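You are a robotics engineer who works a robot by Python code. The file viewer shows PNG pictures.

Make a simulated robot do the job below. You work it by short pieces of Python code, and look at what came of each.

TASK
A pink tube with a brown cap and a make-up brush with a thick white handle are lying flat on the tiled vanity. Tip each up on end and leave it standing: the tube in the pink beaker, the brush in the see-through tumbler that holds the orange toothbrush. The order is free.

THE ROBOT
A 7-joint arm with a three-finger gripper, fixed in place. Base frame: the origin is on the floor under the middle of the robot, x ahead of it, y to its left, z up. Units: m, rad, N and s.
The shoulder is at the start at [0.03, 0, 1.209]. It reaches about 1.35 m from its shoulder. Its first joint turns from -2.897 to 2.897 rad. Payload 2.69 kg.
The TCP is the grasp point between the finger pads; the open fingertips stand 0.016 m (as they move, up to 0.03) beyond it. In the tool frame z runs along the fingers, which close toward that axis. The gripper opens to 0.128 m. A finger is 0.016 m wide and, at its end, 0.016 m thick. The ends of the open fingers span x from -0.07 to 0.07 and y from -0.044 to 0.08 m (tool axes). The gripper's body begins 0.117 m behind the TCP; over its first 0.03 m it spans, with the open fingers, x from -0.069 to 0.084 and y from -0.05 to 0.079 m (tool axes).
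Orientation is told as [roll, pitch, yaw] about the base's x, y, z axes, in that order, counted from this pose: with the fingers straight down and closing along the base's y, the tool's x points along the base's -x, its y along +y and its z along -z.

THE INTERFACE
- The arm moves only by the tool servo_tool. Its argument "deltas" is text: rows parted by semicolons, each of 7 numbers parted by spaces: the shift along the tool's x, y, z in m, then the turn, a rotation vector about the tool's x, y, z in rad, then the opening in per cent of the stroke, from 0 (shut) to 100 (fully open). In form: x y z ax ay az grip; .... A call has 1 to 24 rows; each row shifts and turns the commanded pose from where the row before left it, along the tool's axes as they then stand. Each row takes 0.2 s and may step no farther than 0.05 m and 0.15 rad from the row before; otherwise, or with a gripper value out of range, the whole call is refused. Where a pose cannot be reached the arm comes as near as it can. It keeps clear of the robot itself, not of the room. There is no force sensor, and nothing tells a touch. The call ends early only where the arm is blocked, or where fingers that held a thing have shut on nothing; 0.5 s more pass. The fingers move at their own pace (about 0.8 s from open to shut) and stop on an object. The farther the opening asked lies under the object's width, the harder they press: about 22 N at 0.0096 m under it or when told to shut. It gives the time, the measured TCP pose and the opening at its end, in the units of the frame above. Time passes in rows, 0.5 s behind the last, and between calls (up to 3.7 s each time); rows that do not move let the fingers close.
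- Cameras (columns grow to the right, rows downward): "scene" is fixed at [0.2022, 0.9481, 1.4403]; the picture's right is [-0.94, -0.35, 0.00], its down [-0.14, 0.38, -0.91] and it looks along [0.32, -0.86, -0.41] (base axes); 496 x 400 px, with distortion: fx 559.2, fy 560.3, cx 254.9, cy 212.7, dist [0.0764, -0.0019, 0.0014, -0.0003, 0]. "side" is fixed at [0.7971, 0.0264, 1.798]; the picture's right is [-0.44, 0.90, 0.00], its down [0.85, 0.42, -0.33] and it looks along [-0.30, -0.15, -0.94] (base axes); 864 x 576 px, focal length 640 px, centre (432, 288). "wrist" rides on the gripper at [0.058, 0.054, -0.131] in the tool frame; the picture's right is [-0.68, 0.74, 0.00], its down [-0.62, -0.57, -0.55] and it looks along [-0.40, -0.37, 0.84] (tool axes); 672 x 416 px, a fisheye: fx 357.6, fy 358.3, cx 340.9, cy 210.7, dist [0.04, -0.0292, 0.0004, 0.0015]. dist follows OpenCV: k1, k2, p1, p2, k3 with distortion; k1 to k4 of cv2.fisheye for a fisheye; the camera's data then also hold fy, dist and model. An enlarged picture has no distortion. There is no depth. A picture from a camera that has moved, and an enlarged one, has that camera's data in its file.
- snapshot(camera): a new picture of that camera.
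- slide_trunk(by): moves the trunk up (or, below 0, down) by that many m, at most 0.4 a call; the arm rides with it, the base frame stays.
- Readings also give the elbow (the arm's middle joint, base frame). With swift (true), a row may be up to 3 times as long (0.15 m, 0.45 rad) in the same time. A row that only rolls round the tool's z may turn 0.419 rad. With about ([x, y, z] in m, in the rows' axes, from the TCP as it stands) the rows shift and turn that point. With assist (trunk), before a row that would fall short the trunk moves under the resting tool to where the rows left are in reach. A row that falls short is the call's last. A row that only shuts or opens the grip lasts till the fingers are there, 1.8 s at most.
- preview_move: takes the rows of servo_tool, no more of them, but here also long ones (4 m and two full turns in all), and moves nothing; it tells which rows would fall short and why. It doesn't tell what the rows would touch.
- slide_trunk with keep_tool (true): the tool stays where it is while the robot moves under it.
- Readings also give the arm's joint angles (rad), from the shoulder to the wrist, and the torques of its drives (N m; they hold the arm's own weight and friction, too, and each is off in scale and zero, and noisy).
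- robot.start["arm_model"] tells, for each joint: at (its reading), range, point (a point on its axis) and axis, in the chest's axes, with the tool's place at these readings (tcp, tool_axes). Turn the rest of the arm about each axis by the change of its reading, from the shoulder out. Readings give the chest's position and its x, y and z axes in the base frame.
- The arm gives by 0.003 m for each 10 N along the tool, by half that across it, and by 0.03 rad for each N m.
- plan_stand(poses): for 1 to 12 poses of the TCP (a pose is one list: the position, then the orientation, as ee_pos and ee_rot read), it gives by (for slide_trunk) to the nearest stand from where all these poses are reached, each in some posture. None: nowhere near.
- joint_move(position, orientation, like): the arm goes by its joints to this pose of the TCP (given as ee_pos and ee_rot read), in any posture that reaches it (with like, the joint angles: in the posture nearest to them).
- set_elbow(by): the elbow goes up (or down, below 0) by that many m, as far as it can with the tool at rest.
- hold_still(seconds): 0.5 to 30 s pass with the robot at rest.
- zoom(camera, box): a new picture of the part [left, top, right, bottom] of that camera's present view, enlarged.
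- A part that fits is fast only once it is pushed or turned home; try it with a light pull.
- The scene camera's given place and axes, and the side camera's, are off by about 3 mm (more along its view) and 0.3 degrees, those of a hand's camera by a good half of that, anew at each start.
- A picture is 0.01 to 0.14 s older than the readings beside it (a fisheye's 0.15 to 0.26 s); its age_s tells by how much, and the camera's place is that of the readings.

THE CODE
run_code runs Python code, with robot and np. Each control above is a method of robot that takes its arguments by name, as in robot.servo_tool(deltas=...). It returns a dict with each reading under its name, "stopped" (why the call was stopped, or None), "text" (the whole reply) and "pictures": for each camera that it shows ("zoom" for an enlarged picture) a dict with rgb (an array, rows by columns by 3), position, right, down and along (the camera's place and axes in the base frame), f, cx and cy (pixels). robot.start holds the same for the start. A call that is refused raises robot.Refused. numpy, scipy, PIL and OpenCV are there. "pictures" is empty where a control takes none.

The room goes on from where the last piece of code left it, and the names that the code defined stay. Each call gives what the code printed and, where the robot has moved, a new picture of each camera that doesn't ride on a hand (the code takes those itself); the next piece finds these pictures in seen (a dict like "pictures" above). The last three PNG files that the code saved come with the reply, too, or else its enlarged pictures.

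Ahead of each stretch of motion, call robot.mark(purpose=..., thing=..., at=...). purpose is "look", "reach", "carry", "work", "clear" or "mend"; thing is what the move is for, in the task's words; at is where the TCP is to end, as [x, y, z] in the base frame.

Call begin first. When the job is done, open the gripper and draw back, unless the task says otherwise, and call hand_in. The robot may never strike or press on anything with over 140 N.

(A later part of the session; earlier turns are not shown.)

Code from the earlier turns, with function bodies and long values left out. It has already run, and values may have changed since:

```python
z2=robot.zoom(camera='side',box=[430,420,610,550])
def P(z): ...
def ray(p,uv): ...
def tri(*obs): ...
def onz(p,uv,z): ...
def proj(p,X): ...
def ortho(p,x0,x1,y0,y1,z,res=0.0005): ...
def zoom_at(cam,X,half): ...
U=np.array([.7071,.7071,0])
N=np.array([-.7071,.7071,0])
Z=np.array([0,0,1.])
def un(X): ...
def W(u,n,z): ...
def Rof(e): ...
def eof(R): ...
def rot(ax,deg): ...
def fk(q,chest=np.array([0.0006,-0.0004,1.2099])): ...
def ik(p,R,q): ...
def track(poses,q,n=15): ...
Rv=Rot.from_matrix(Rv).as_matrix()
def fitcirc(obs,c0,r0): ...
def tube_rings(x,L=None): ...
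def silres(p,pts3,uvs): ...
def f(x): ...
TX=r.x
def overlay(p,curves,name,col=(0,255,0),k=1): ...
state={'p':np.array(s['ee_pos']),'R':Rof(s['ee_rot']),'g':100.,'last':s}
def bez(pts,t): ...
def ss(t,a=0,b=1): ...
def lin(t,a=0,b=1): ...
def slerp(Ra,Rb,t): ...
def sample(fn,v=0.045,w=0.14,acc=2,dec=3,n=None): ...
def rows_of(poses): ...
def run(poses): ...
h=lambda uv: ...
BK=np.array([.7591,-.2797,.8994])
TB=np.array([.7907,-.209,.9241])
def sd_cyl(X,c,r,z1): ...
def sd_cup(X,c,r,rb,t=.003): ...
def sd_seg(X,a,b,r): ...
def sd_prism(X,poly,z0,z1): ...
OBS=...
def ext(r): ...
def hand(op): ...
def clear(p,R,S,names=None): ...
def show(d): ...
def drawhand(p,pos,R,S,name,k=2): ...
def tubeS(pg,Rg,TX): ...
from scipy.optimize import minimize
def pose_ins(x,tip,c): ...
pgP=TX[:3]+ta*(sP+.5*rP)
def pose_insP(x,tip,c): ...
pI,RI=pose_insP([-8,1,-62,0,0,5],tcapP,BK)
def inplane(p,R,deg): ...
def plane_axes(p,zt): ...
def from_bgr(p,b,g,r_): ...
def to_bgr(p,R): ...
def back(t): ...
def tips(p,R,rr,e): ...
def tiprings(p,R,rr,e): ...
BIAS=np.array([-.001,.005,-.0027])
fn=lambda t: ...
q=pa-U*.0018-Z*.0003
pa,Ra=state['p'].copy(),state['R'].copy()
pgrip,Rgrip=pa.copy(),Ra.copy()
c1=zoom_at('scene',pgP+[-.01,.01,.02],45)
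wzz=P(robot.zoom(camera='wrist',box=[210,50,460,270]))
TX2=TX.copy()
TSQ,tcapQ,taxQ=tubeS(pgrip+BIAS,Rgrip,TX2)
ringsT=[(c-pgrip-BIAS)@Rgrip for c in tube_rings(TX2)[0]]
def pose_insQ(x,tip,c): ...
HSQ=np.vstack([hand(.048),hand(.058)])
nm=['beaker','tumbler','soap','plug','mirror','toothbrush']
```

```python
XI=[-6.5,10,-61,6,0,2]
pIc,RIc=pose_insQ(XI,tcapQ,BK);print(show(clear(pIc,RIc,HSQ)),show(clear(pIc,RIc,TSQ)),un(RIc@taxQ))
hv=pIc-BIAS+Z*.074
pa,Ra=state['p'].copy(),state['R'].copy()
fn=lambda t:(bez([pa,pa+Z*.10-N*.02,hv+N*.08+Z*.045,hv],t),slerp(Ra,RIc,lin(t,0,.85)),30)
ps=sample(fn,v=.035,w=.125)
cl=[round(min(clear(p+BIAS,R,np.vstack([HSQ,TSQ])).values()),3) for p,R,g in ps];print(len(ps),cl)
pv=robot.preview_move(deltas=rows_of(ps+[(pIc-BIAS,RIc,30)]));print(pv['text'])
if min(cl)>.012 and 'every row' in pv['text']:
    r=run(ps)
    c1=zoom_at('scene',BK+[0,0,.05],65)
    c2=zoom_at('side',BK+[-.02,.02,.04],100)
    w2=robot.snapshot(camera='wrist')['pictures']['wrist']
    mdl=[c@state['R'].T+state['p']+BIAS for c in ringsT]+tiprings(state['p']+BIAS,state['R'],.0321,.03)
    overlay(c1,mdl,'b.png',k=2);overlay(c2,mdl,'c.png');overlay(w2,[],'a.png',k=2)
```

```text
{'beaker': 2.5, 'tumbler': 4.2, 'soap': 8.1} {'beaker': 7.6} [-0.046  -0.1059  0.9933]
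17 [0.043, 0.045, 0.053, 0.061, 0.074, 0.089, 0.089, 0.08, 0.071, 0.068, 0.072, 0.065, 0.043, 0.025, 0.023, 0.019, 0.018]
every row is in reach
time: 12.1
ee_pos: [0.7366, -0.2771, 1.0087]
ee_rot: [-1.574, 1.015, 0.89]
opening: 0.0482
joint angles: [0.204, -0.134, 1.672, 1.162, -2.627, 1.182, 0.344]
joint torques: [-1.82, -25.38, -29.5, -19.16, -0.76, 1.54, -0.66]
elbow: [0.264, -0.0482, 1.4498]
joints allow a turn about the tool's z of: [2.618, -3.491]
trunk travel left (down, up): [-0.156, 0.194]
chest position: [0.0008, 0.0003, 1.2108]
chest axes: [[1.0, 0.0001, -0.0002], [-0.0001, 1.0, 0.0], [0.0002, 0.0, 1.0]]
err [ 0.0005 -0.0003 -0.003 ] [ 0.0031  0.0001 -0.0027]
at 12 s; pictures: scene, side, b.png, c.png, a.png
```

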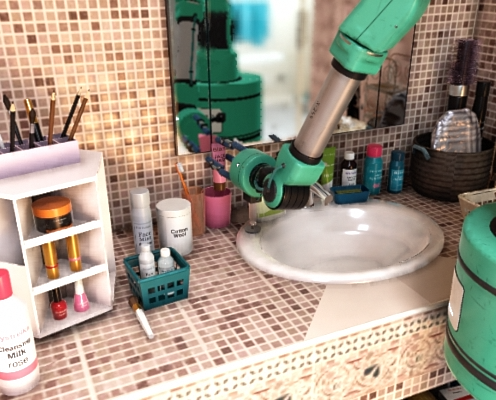

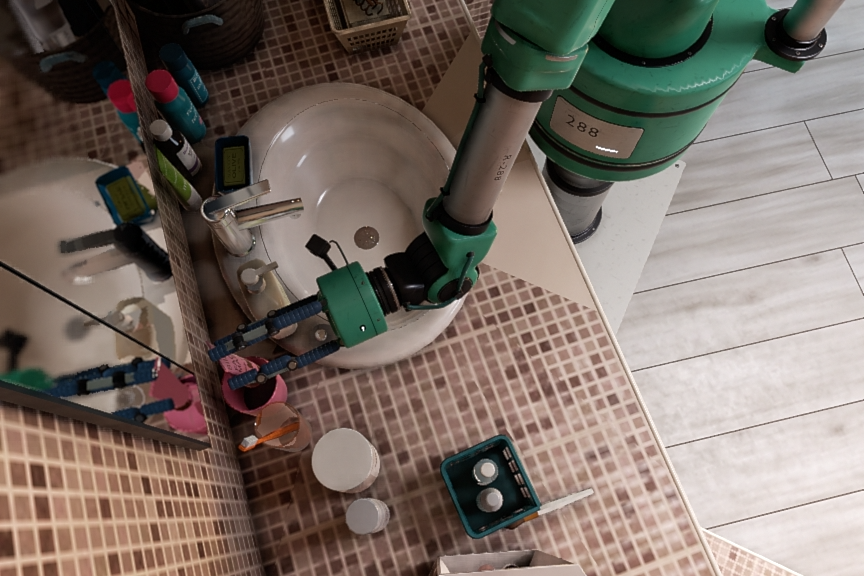

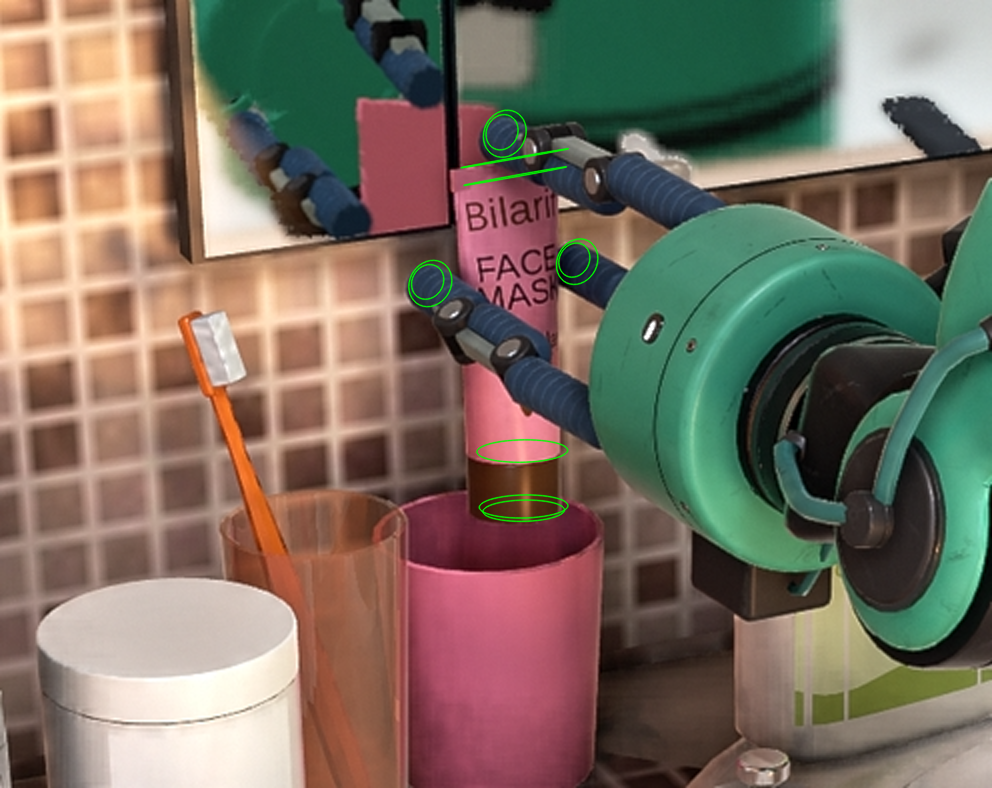

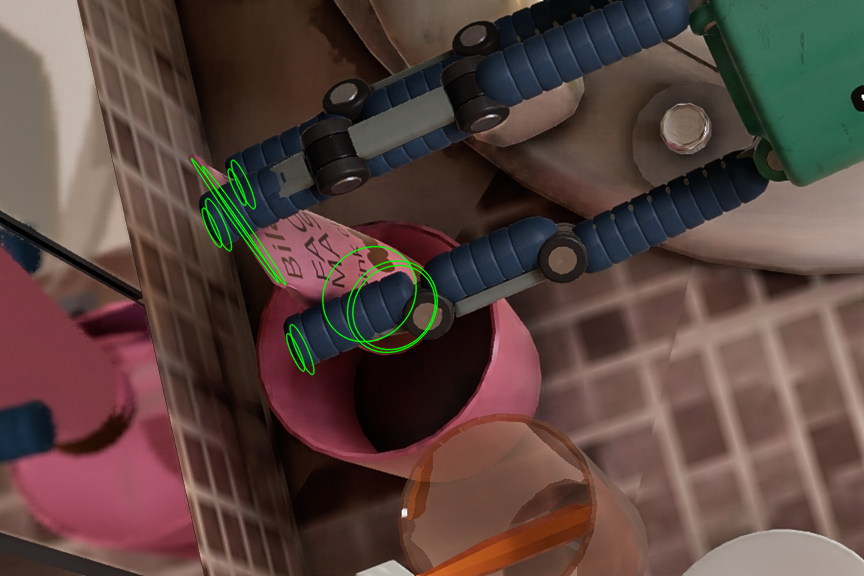

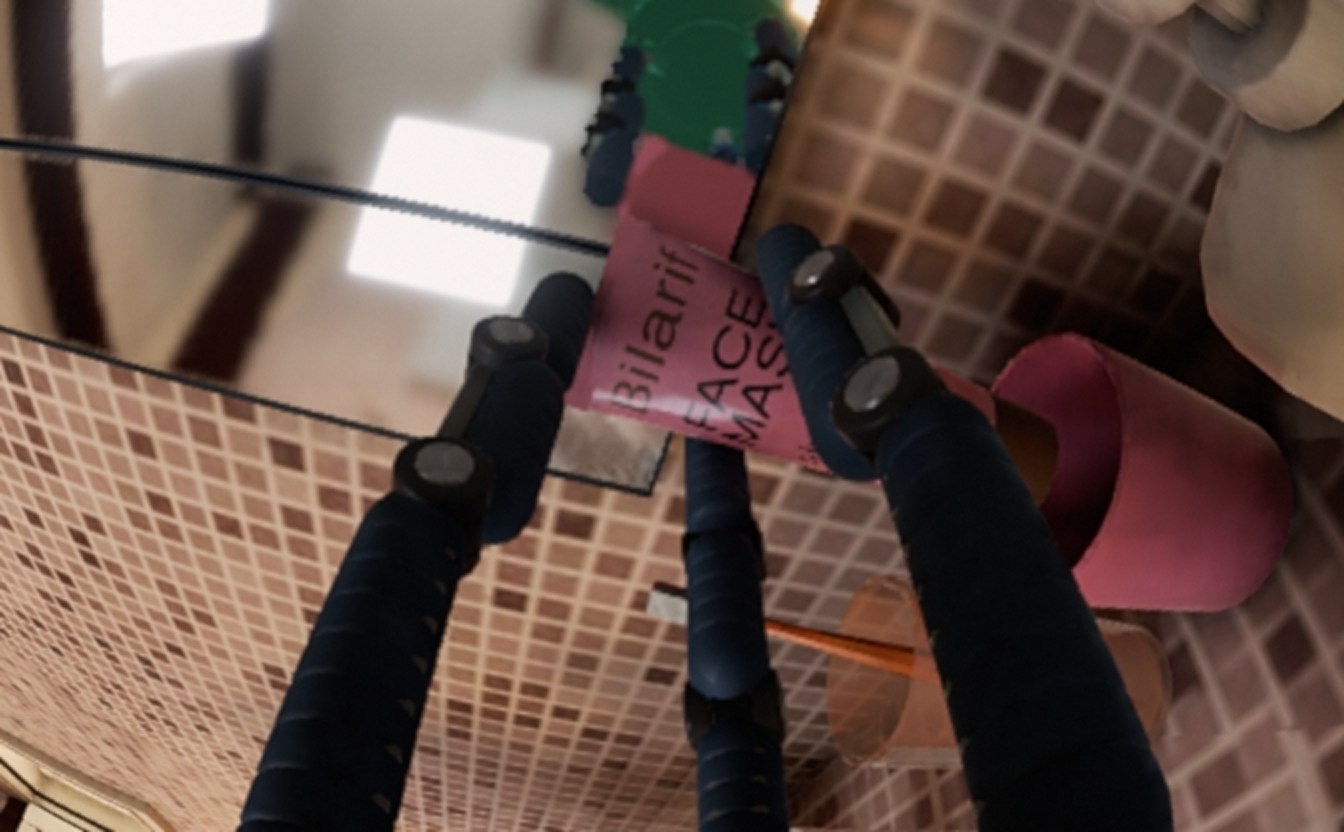

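```python
_hand=hand
def hand(op):
    S=_hand(op);S=np.delete(S,-4,0);d=np.array([np.cos(2.618),np.sin(2.618),0]);t=np.cross(Z,d)
    return np.vstack([S,[[*(d*.066+t*k+Z*z),.007] for k in (-.01,0,.01) for z in (-.128,-.14,-.152,-.16)]])
HSQ=np.vstack([hand(.048),hand(.058)])
pa,Ra=state['p'].copy(),state['R'].copy()
tg=pIc-BIAS+Z*.0015-U*.0015+N*.001
print(show(clear(tg+BIAS,Ra,HSQ)),show(clear(tg+BIAS,Ra,TSQ)))
r=run(sample(lambda t:(pa+(tg-pa)*t,Ra,30),n=6,acc=1,dec=3))
c1=zoom_at('scene',BK+[0,0,.02],50)
c2=zoom_at('side',BK+[-.03,.03,.02],85)
w2=robot.snapshot(camera='wrist')['pictures']['wrist']
overlay(c1,[],'b.png',k=2);overlay(c2,[],'c.png');overlay(w2,[],'a.png',k=2)
print(show(clear(state['p']+BIAS,state['R'],HSQ)),state['p']+BIAS+state['R']@tcapQ-BK)
```

```text
{'beaker': 3.9, 'tumbler': 5.9, 'soap': 6.4, 'plug': 20.1} {'beaker': 6.0}
time: 13.7
ee_pos: [0.733, -0.2763, 0.9404]
ee_rot: [-1.574, 1.015, 0.89]
opening: 0.0482
joint angles: [0.206, 0.037, 1.681, 1.07, -2.642, 1.258, 0.389]
joint torques: [-2.27, -26.99, -26.43, -16.79, -0.57, 1.49, -0.58]
elbow: [0.3001, -0.0572, 1.4022]
joints allow a turn about the tool's z of: [2.618, -3.491]
trunk travel left (down, up): [-0.159, 0.191]
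chest position: [0.0008, 0.0004, 1.2108]
chest axes: [[1.0, 0.0001, -0.0002], [-0.0001, 1.0, 0.0], [0.0002, 0.0, 1.0]]
err [-0.0013  0.0009  0.0012] [0. 0. 0.]
{'beaker': 5.4, 'tumbler': 6.5, 'soap': 6.1, 'plug': 21.9} [-0.0148  0.0027 -0.0582]
at 14 s; pictures: scene, side, b.png, c.png, a.png
```

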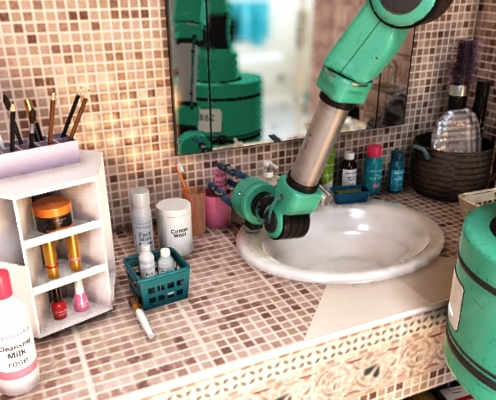

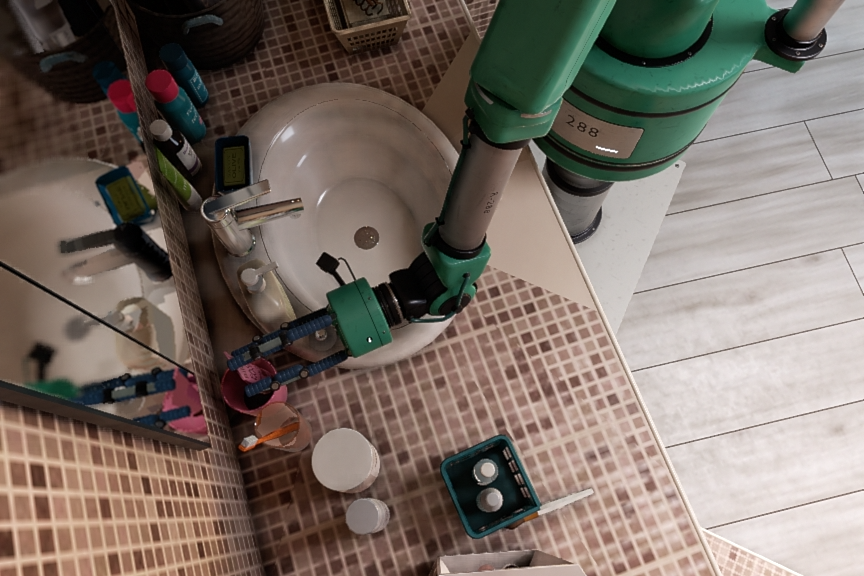

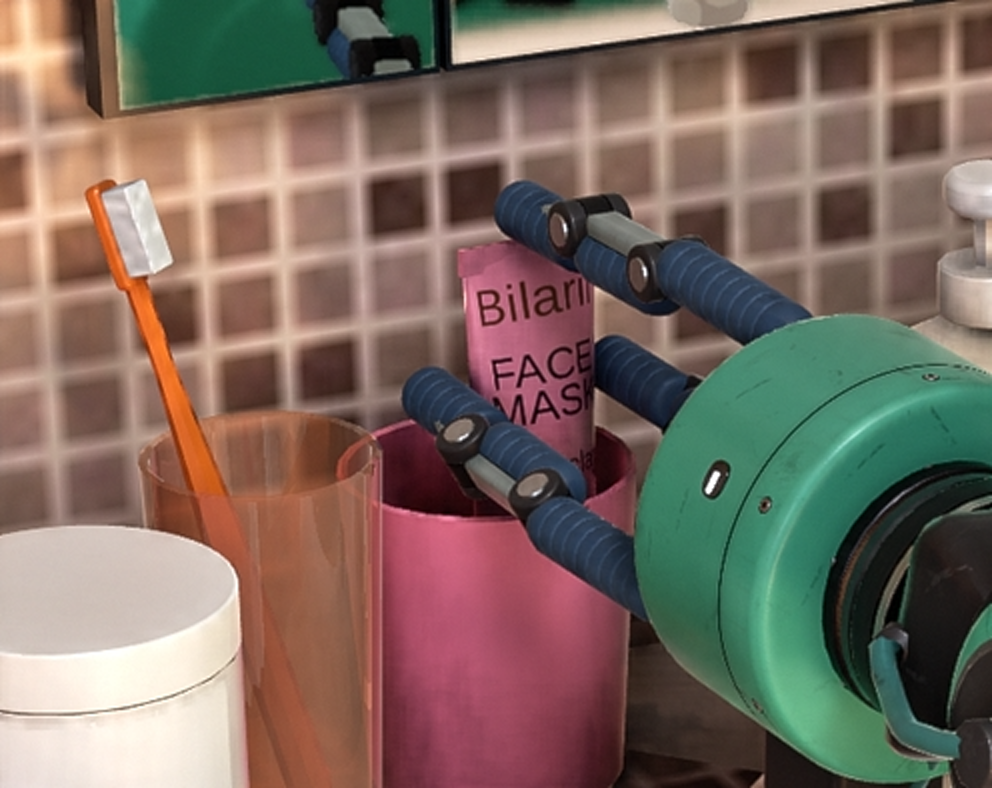

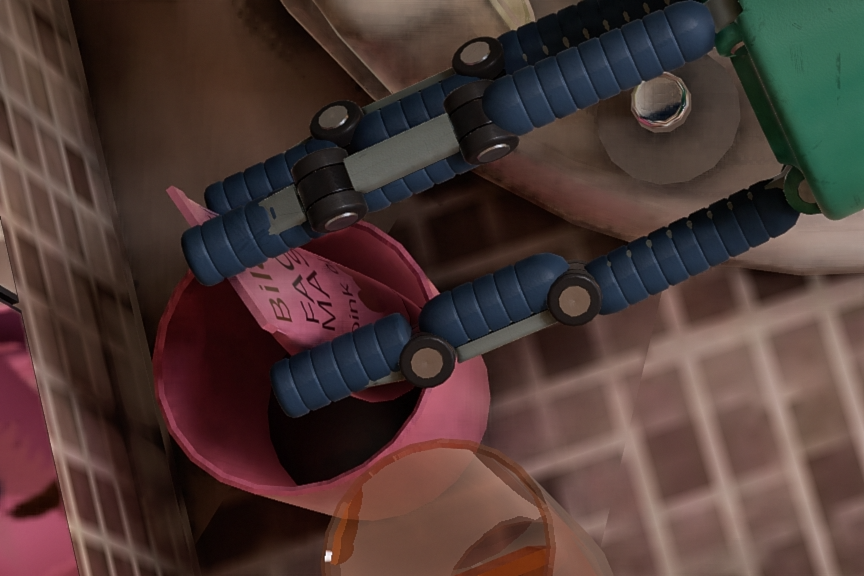

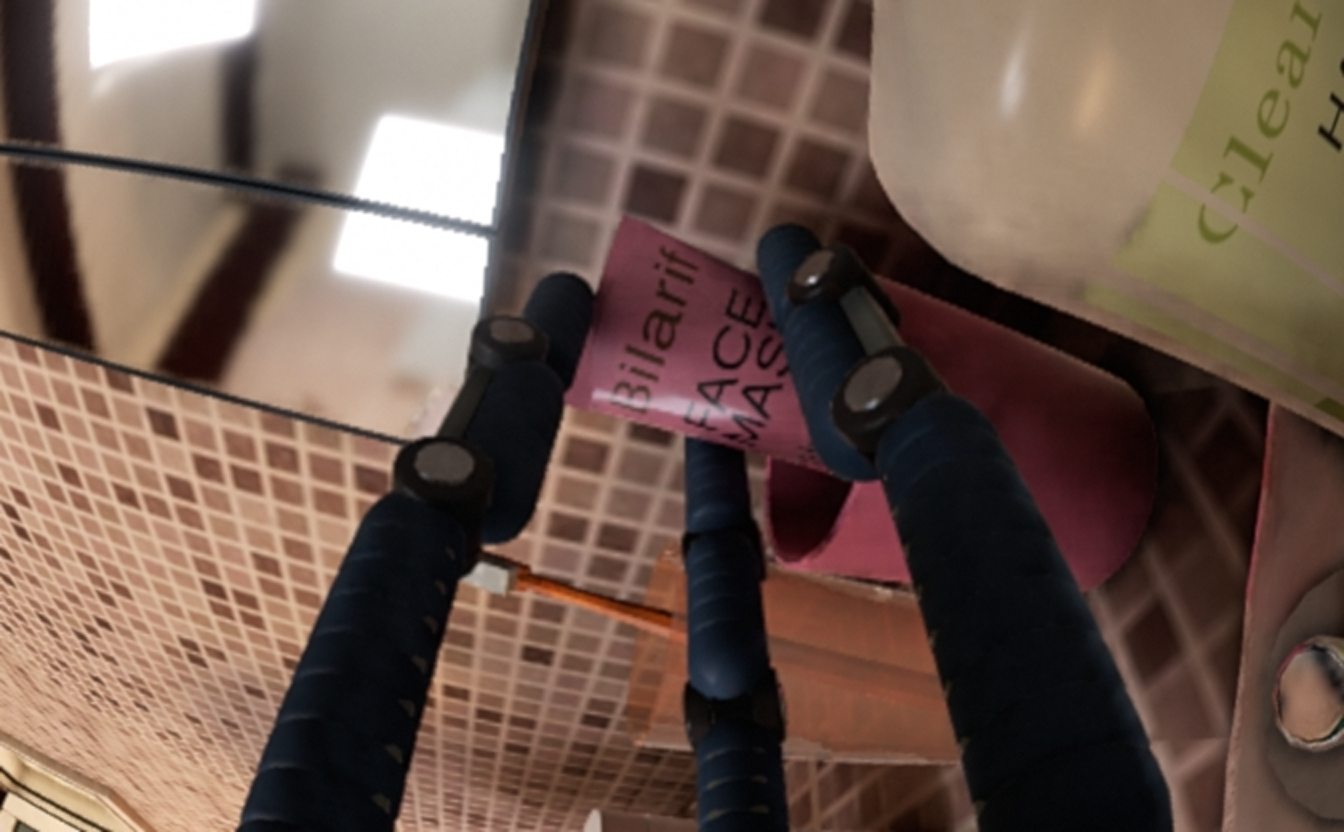

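```python
pa,Ra=state['p'].copy(),state['R'].copy()
q=pa-Z*.003
r=run([(q,Ra,35),(q,Ra,38.5),(q,Ra,41),(q,Ra,43.5),(q,Ra,46)])
c1=zoom_at('scene',BK+[0,0,.02],50)
c2=zoom_at('side',BK+[-.03,.03,.02],85)
w2=robot.snapshot(camera='wrist')['pictures']['wrist']
overlay(c1,[],'b.png',k=2);overlay(c2,[],'c.png');overlay(w2,[],'a.png',k=1)
print(show(clear(state['p']+BIAS,state['R'],hand(r['opening']))))
```

```text
time: 15.0
ee_pos: [0.7333, -0.2757, 0.9389]
ee_rot: [-1.574, 1.017, 0.89]
opening: 0.0587
joint angles: [0.202, 0.045, 1.679, 1.065, -2.641, 1.26, 0.389]
joint torques: [-1.43, -26.46, -25.91, -17.12, -0.59, 1.34, -0.5]
elbow: [0.3027, -0.0564, 1.3992]
joints allow a turn about the tool's z of: [2.618, -3.491]
trunk travel left (down, up): [-0.159, 0.191]
chest position: [0.0007, 0.0004, 1.2108]
chest axes: [[1.0, 0.0001, -0.0001], [-0.0001, 1.0, 0.0], [0.0001, 0.0, 1.0]]
err [0.0003 0.0006 0.0015] [-0.    -0.    -0.002]
{'beaker': 4.0, 'tumbler': 5.8, 'soap': 6.4, 'plug': 21.3}
at 15 s; pictures: scene, side, b.png, c.png, a.png
```

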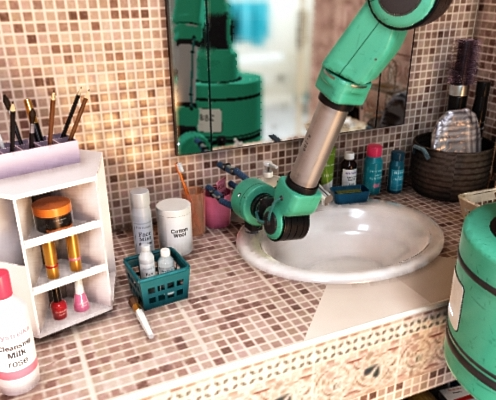

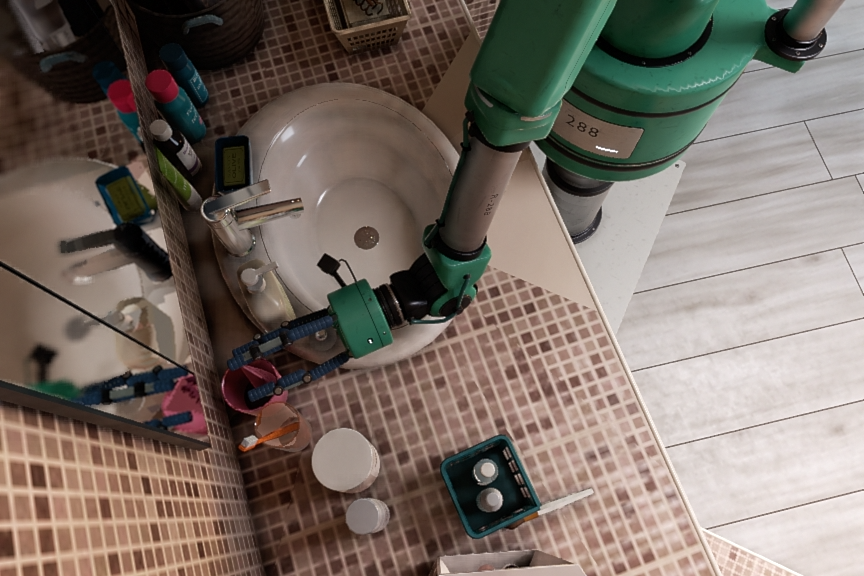

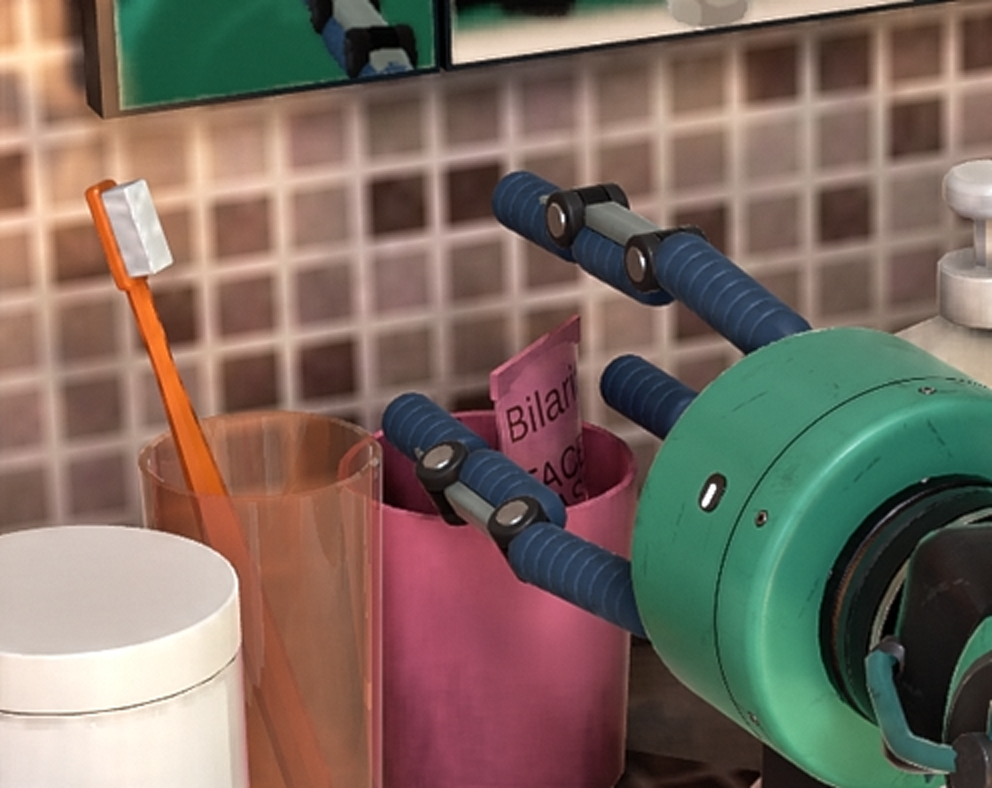

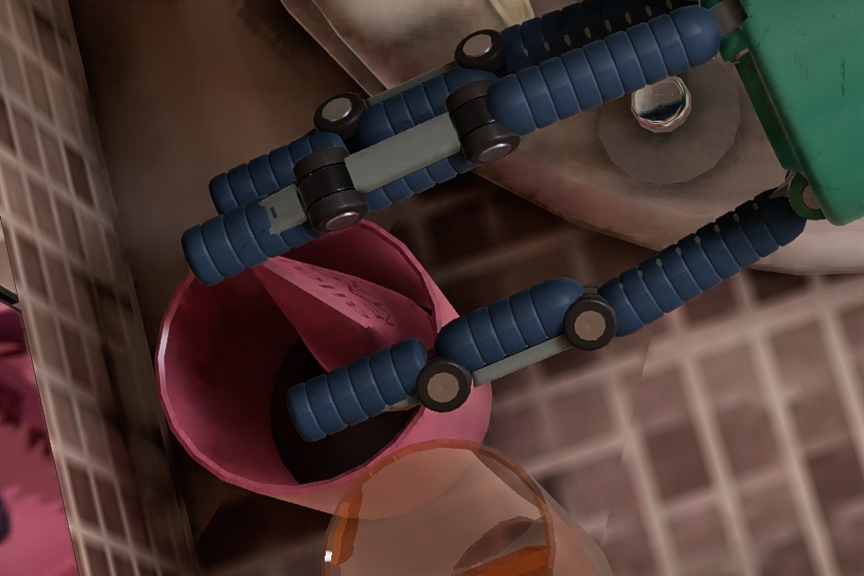

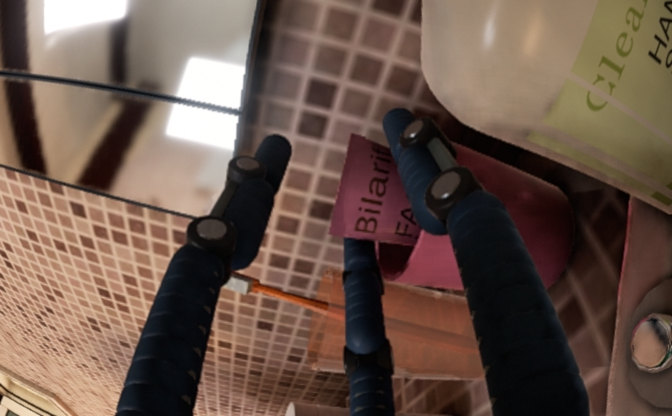

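```python
print('tube top corners',tri((c1,h((492,372))),(c2,(372,327))),tri((c1,h((580,317))),(w2,(351,134))))
print('basket front rim',[un(onz(P(z2),uv,.883)) for uv in [(527,378),(388,88),(460,235)]],'side',[un(onz(P(z2),uv,.883)) for uv in [(523,398),(255,526)]])
bf=[onz(P(z2),uv,.883)+U*.0008 for uv in [(534,393),(373,57),(70,190),(225,540)]]
def sd_basket(X):
    sh=np.clip((.875-X[:,2])/.064,0,1)*.007+.002*(X[:,2]<.872)
    return np.minimum(sd_prism(X,bf,0,.887)+sh,np.minimum(sd_cyl(X,[.7492,.0915],.018,.927),sd_cyl(X,[.7178,.0707],.018,.914)))
OBS['basket']=sd_basket
OBS['tube']=lambda X:sd_cyl(X,[.745,-.277],.025,.938)
BE=W(.632,-.3145,.8203);bax=W(.6326,-.402,.8218)-BE;bax/=np.linalg.norm(bax)
bs=np.linspace(.004,.134,40);bw=np.interp(bs,[0,.07,.0875,.11,.129,.134],[.0044,.0083,.007,.007,.0115,.009])
BW=np.c_[BE+bs[:,None]*bax,bw]
s1=.073;rB=(.0154+.016)/1.5
Rg2=rot(-N,-4)@Rv
if Rg2[:,2]@U<0: Rg2=rot(-N,4)@Rv
pg2=BE+bax*s1-Rg2@np.array([0,rB-.008-.0082,ext(rB)-.0065])
print('grasp',pg2,un(pg2),tips(pg2,Rg2,.029,.03)[:,2])
for op in (.026,.042):print(op,show(clear(pg2,Rg2,hand(op))))
BS=np.c_[(BW[:,:3]-pg2)@Rg2,bw];bend=(BE-pg2)@Rg2;baxt=bax@Rg2;print(bend,baxt)
TBB=np.array([.770,-.202,.817])
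HB=np.vstack([hand(.025),hand(.038)])
nm=['beaker','tumbler','tube','cotton','mirror','toothbrush']
for pitch in (0,7,14):
  for roll in (-6,0,6):
   for yaw in (0,10):
    best=None
    for du in range(0,22,3):
      for dn in range(3,22,3):
        p,R=pose_ins([du,dn,-35,yaw,pitch,roll],bend,TB);a=R@baxt
        m=min(min(clear(p+d,R,BS,['tumbler','toothbrush']).values()) for d in (0*Z,-Z*.07))
        m=min(m,clear(p-a*.07,R,BS,['toothbrush'])['toothbrush'])
        if best is None or m>best[0]:best=(m,du,dn)
    m,du,dn=best
    for dz in range(-55,-20):
        p,R=pose_ins([du,dn,dz,yaw,pitch,roll],bend,TB)
        if min(clear(p,R,HB,nm).values())>.003:break
    print(pitch,roll,yaw,(du,dn,dz),round(m*1000,1),show(clear(p,R,HB)))
```

```text
tube top corners (array([ 0.7465, -0.2525,  0.9371]), [0.0005, 0.0005]) (array([ 0.7443, -0.3046,  0.9363]), [0.0021, 0.0021])
basket front rim [array([ 0.6231, -0.4023,  0.883 ]), array([ 0.5284, -0.4113,  0.883 ]), array([ 0.5773, -0.4062,  0.883 ])] side [array([ 0.628 , -0.4056,  0.883 ]), array([ 0.6359, -0.4956,  0.883 ])]
grasp [0.7235 0.1755 0.844 ] [ 0.6357 -0.3875  0.844 ] [0.812  0.8151 0.8151]
0.026 {'basket': 5.1, 'organiser': 8.5}
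0.042 {'basket': 5.2, 'organiser': 8.5}
[-0.073   0.0053  0.0234] [ 0.9998 -0.008  -0.0166]
0 -6 0 (12, 6, -22) -3.9 {'tumbler': 17.6, 'toothbrush': 19.6, 'cotton': 3.3}
0 -6 10 (12, 6, -25) -3.9 {'tumbler': 15.0, 'toothbrush': 18.6, 'cotton': 3.5}
0 0 0 (12, 12, -24) 1.0 {'tumbler': 17.7, 'toothbrush': 23.7, 'cotton': 3.6}
0 0 10 (12, 12, -29) 1.1 {'tumbler': 12.8, 'toothbrush': 24.9, 'cotton': 3.1}
0 6 0 (12, 15, -28) 1.1 {'tumbler': 15.3, 'toothbrush': 24.7, 'cotton': 3.3}
0 6 10 (9, 18, -34) 0.8 {'tumbler': 9.3, 'toothbrush': 26.9, 'cotton': 3.7}
7 -6 0 (9, 15, -28) 0.2 {'tumbler': 10.9, 'toothbrush': 19.7, 'cotton': 3.4}
7 -6 10 (3, 21, -30) -0.8 {'tumbler': 8.9, 'toothbrush': 26.3, 'cotton': 3.5}
7 0 0 (9, 18, -32) 0.3 {'tumbler': 9.0, 'toothbrush': 20.9, 'cotton': 3.0}
7 0 10 (9, 18, -33) 0.9 {'tumbler': 8.0, 'toothbrush': 23.1, 'cotton': 3.7}
7 6 0 (12, 18, -35) -1.1 {'tumbler': 7.9, 'toothbrush': 19.9, 'cotton': 3.2}
7 6 10 (12, 18, -37) -1.3 {'tumbler': 5.5, 'toothbrush': 20.7, 'cotton': 3.4}
14 -6 0 (9, 21, -31) -1.5 {'tumbler': 6.5, 'toothbrush': 16.5, 'cotton': 3.1}
14 -6 10 (3, 21, -34) -0.6 {'tumbler': 3.5, 'toothbrush': 17.5, 'cotton': 3.1}
14 0 0 (12, 21, -34) -2.7 {'tumbler': 5.5, 'toothbrush': 13.4, 'cotton': 3.2}
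14 0 10 (9, 21, -36) -2.3 {'tumbler': 3.5, 'toothbrush': 15.7, 'cotton': 3.8}
14 6 0 (3, 6, -21) -4.4 {'tumbler': 19.5, 'toothbrush': 2.4, 'cotton': 26.9}
14 6 10 (15, 21, -37) -4.2 {'tumbler': 4.0, 'toothbrush': 13.1, 'cotton': 4.3}
at 15 s; pictures: none, as the robot has not moved
```

```python
pa,Ra=state['p'].copy(),state['R'].copy()
pw=pa-Ra[:,2]*.06+Z*.03
ps1=sample(lambda t:(bez([pa,pa-Ra[:,2]*.03+Z*.009,pw],t),Ra,46),n=3,acc=2,dec=0)
pre2=pg2-BIAS-Rg2[:,2]*.034+N*.012
fn=lambda t:(bez([pw,pw+N*.14+Z*.07,pre2+N*.07-U*.07+Z*.13,pre2],t),slerp(Ra,Rg2,lin(t,0,.8)),46+(32-46)*ss(t,.3,.55))
ps2=sample(fn,v=.04,w=.135,acc=1)
no=[k for k in OBS if k!='tube']
print([show(clear(p+BIAS,R,hand(g*.00128),no)) for p,R,g in ps1])
cl=[round(min(clear(p+BIAS,R,hand(g*.00128)).values()),3) for p,R,g in ps2];print(len(ps2),cl)
pv=robot.preview_move(deltas=rows_of(ps1+ps2));print(pv['text'])
if min(cl)>.012 and 'every row' in pv['text']:
    robot.mark(purpose='clear',thing='pink tube with a brown cap, in the pink beaker',at=[float(x) for x in pw])
    r=run(ps1)
    if not r['stopped']:
        state['p'],state['R']=ps1[-1][0],ps1[-1][1]
        robot.mark(purpose='reach',thing='make-up brush with a thick white handle',at=[float(x) for x in pg2-BIAS])
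        r=run(ps2)
    c1=zoom_at('scene',pg2+[0,0,.015],55)
    c2=zoom_at('side',pg2+[0,0,.05],100)
    wzz=P(robot.zoom(camera='wrist',box=[230,60,480,280]))
    op=r['opening'];tr=tiprings(state['p']+BIAS,state['R'],op/2+.008,ext(op/2+.008))
    overlay(c1,[c+U*.001 for c in tr],'b.png',k=2);overlay(c2,tr,'c.png');overlay(wzz,[c-BIAS for c in tr]+[[BE-BIAS,BE+bax*.14-BIAS]],'a.png',k=2)
```

```text
[{'beaker': 11.7, 'tumbler': 10.2, 'soap': 6.8}, {'beaker': 23.8, 'tumbler': 14.5, 'soap': 7.4}, {'soap': 12.8}]
17 [0.02, 0.039, 0.069, 0.084, 0.097, 0.114, 0.104, 0.086, 0.074, 0.062, 0.047, 0.04, 0.031, 0.011, 0.005, 0.007, 0.009]
every row is in reach
at 15 s; pictures: scene, side
```

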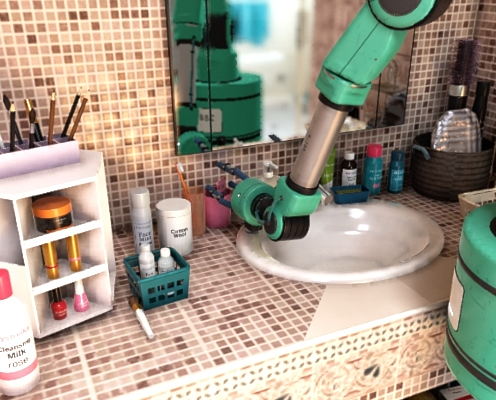

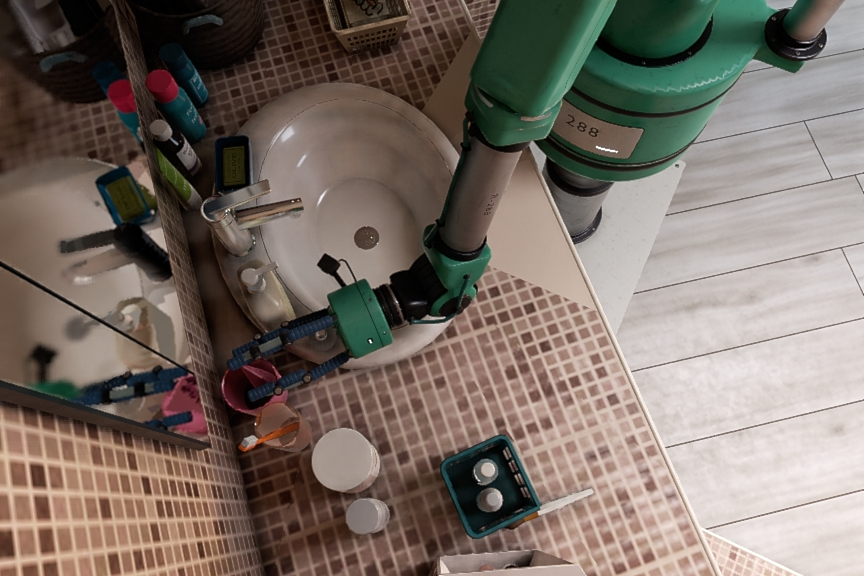

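```python
pre2=pg2-BIAS+Z*.034+N*.014
fn=lambda t:(bez([pw,pw+N*.14+Z*.07,pre2+N*.07-U*.06+Z*.15,pre2+N*.05+Z*.06,pre2],t),slerp(Ra,Rg2,lin(t,0,.7)),46+(32-46)*ss(t,.25,.5))
ps2=sample(fn,v=.04,w=.135,acc=1)
cl=[round(min(clear(p+BIAS,R,hand(g*.00128)).values()),3) for p,R,g in ps2];print(len(ps2),cl,show(clear(pre2+BIAS,Rg2,hand(.041))))
pv=robot.preview_move(deltas=rows_of(ps1+ps2));print(pv['text'])
if min(cl)>=.0095 and 'every row' in pv['text']:
    robot.mark(purpose='clear',thing='pink tube with a brown cap, in the pink beaker',at=[float(x) for x in pw])
    r=run(ps1)
    if not r['stopped']:
        state['p'],state['R']=ps1[-1][0],ps1[-1][1]
        robot.mark(purpose='reach',thing='make-up brush with a thick white handle',at=[float(x) for x in pg2-BIAS])
        r=run(ps2)
    c1=zoom_at('scene',pg2+[0,0,.015],55)
    c2=zoom_at('side',pg2+[0,0,.05],100)
    wzz=P(robot.zoom(camera='wrist',box=[230,60,480,280]))
    op=r['opening'];tr=tiprings(state['p']+BIAS,state['R'],op/2+.008,ext(op/2+.008))
    overlay(c1,[c+U*.001 for c in tr],'b.png',k=2);overlay(c2,tr,'c.png');overlay(wzz,[c-BIAS for c in tr]+[[BE-BIAS,BE+bax*.14-BIAS]],'a.png',k=2)
```

```text
17 [0.022, 0.048, 0.078, 0.089, 0.106, 0.104, 0.086, 0.076, 0.076, 0.067, 0.061, 0.06, 0.047, 0.026, 0.02, 0.014, 0.012] {'basket': 12.0, 'organiser': 18.8}
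every row is in reach
time: 16.1
ee_pos: [0.6856, -0.2368, 0.9687]
ee_rot: [-1.564, 1.017, 0.898]
opening: 0.0587
joint angles: [0.141, -0.11, 1.679, 1.269, -2.585, 1.307, 0.396]
joint torques: [-2.09, -23.3, -26.55, -16.32, -0.55, 1.28, -0.6]
elbow: [0.273, -0.0331, 1.4435]
joints allow a turn about the tool's z of: [2.618, -3.491]
trunk travel left (down, up): [-0.159, 0.191]
chest position: [0.0011, 0.0002, 1.2108]
chest axes: [[1.0, 0.0001, -0.0005], [-0.0001, 1.0, 0.0002], [0.0005, -0.0002, 1.0]]
err [-0.001   0.0013 -0.0001] [-0.0032 -0.0042 -0.    ]
time: 20.1
ee_pos: [0.7145, 0.1783, 0.8796]
ee_rot: [-0.072, 0.0, 2.359]
opening: 0.0412
joint angles: [-0.241, 0.688, 0.119, 1.831, 0.086, 0.445, -2.192]
joint torques: [-1.78, -39.93, -25.06, -18.53, -0.31, -0.29, -0.65]
elbow: [0.4221, 0.0962, 1.5815]
joints allow a turn about the tool's z of: [5.236, -0.698]
trunk travel left (down, up): [-0.159, 0.191]
chest position: [0.0006, 0.0004, 1.2106]
chest axes: [[1.0, 0.0001, 0.0], [-0.0001, 1.0, 0.0], [0.0, 0.0, 1.0]]
err [-0.0001 -0.0021 -0.0011] [ 0.0022 -0.0002 -0.0028]
at 20 s; pictures: scene, side, b.png, c.png, a.png
```

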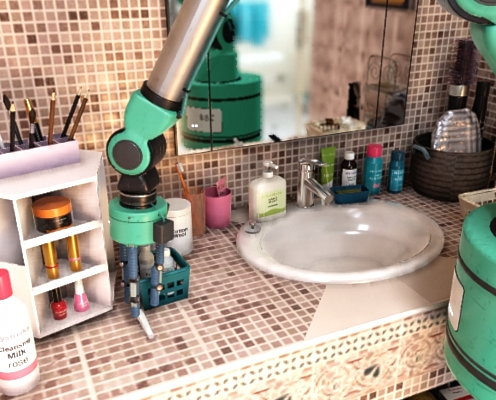

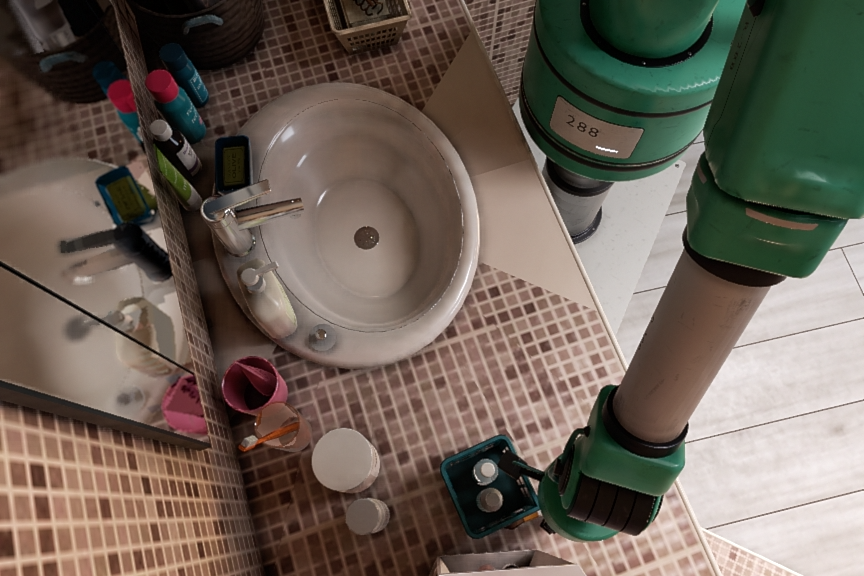

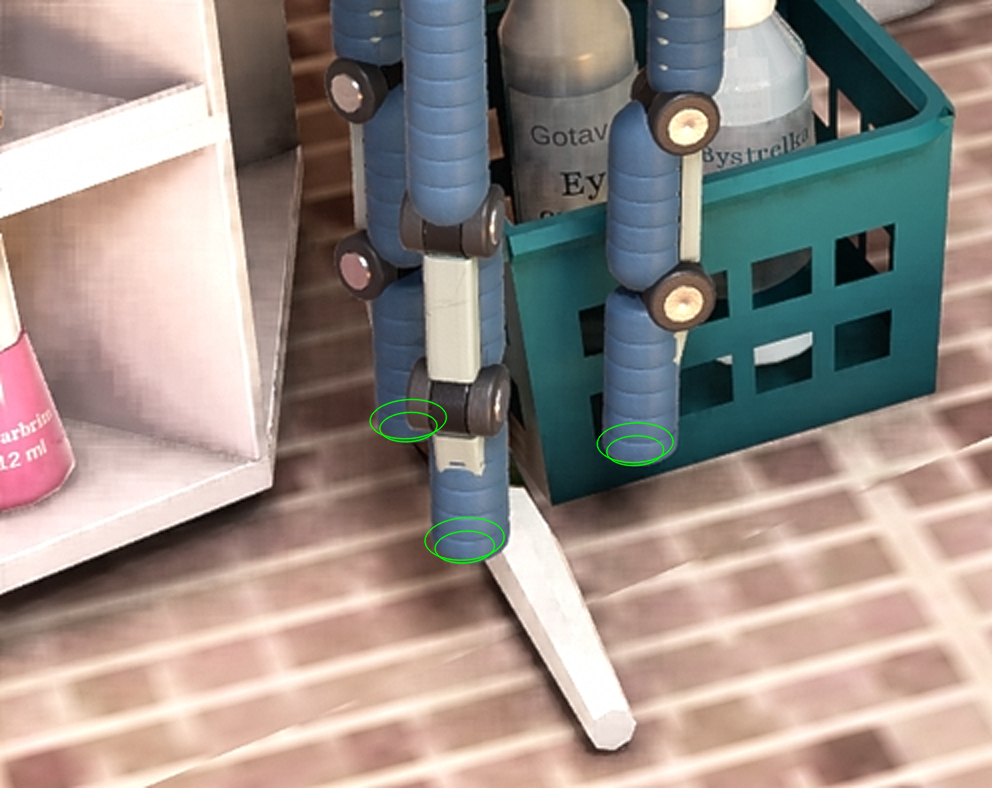

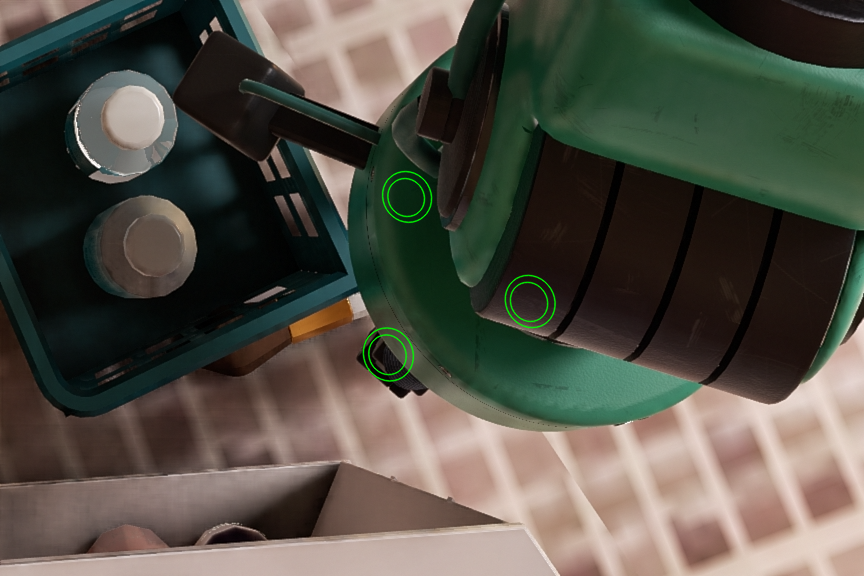

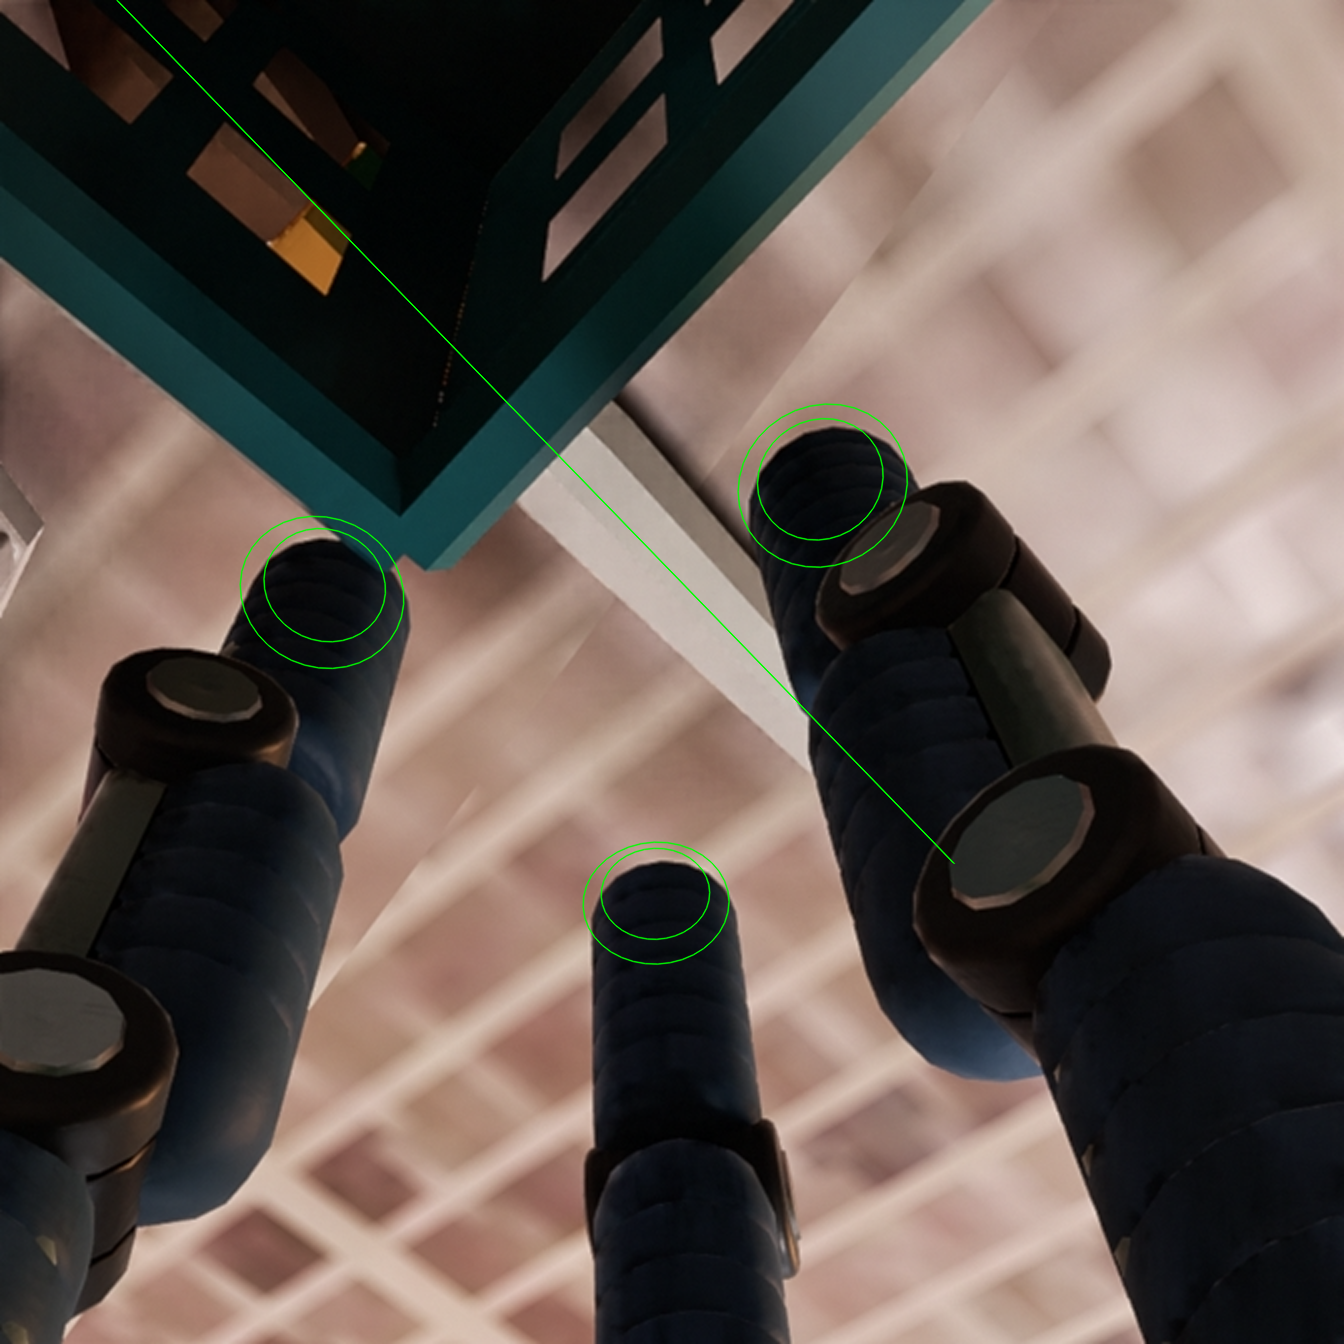

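```python
print('corner by wrist',un(onz(wzz,h((410-8,572-22)),.884-BIAS[2])+BIAS))
pa,Ra=state['p'].copy(),state['R'].copy()
tg=pg2-BIAS+Z*.0005+N*.0005
ps=sample(lambda t:(bez([pa,tg+Z*.016+N*.002,tg],t),Ra,32),n=4,acc=1,dec=2)
print([show(clear(p+BIAS,R,hand(.041))) for p,R,g in ps])
r=run(ps)
c1=zoom_at('scene',pg2+[0,0,.0],48)
c2=zoom_at('side',pg2+[0,0,.05],100)
w3=robot.snapshot(camera='wrist')['pictures']['wrist']
overlay(c1,[],'b.png',k=2);overlay(c2,[],'c.png');overlay(w3,[],'a.png',k=2)
print(show(clear(state['p']+BIAS,state['R'],hand(.041))))
```

```text
corner by wrist [ 0.6264 -0.4052  0.884 ]
[{'basket': 10.1, 'organiser': 16.0}, {'basket': 9.4, 'organiser': 12.2}, {'basket': 8.3, 'organiser': 10.9}, {'basket': 5.7, 'organiser': 9.4}]
time: 21.5
ee_pos: [0.7236, 0.1723, 0.8487]
ee_rot: [-0.072, 0.002, 2.359]
opening: 0.0412
joint angles: [-0.229, 0.735, 0.133, 1.796, 0.091, 0.415, -2.211]
joint torques: [-2.25, -40.03, -24.78, -17.56, -0.4, -0.32, -0.54]
elbow: [0.4384, 0.0968, 1.5602]
joints allow a turn about the tool's z of: [5.236, -0.698]
trunk travel left (down, up): [-0.159, 0.191]
chest position: [0.0008, 0.0005, 1.2106]
chest axes: [[1.0, 0.0001, -0.0001], [-0.0001, 1.0, -0.0001], [0.0001, 0.0001, 1.0]]
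err [-0.0005  0.0015  0.0015] [ 0.      0.002  -0.0001]
{'basket': 7.5, 'organiser': 10.3}
at 22 s; pictures: scene, side, b.png, c.png, a.png
```

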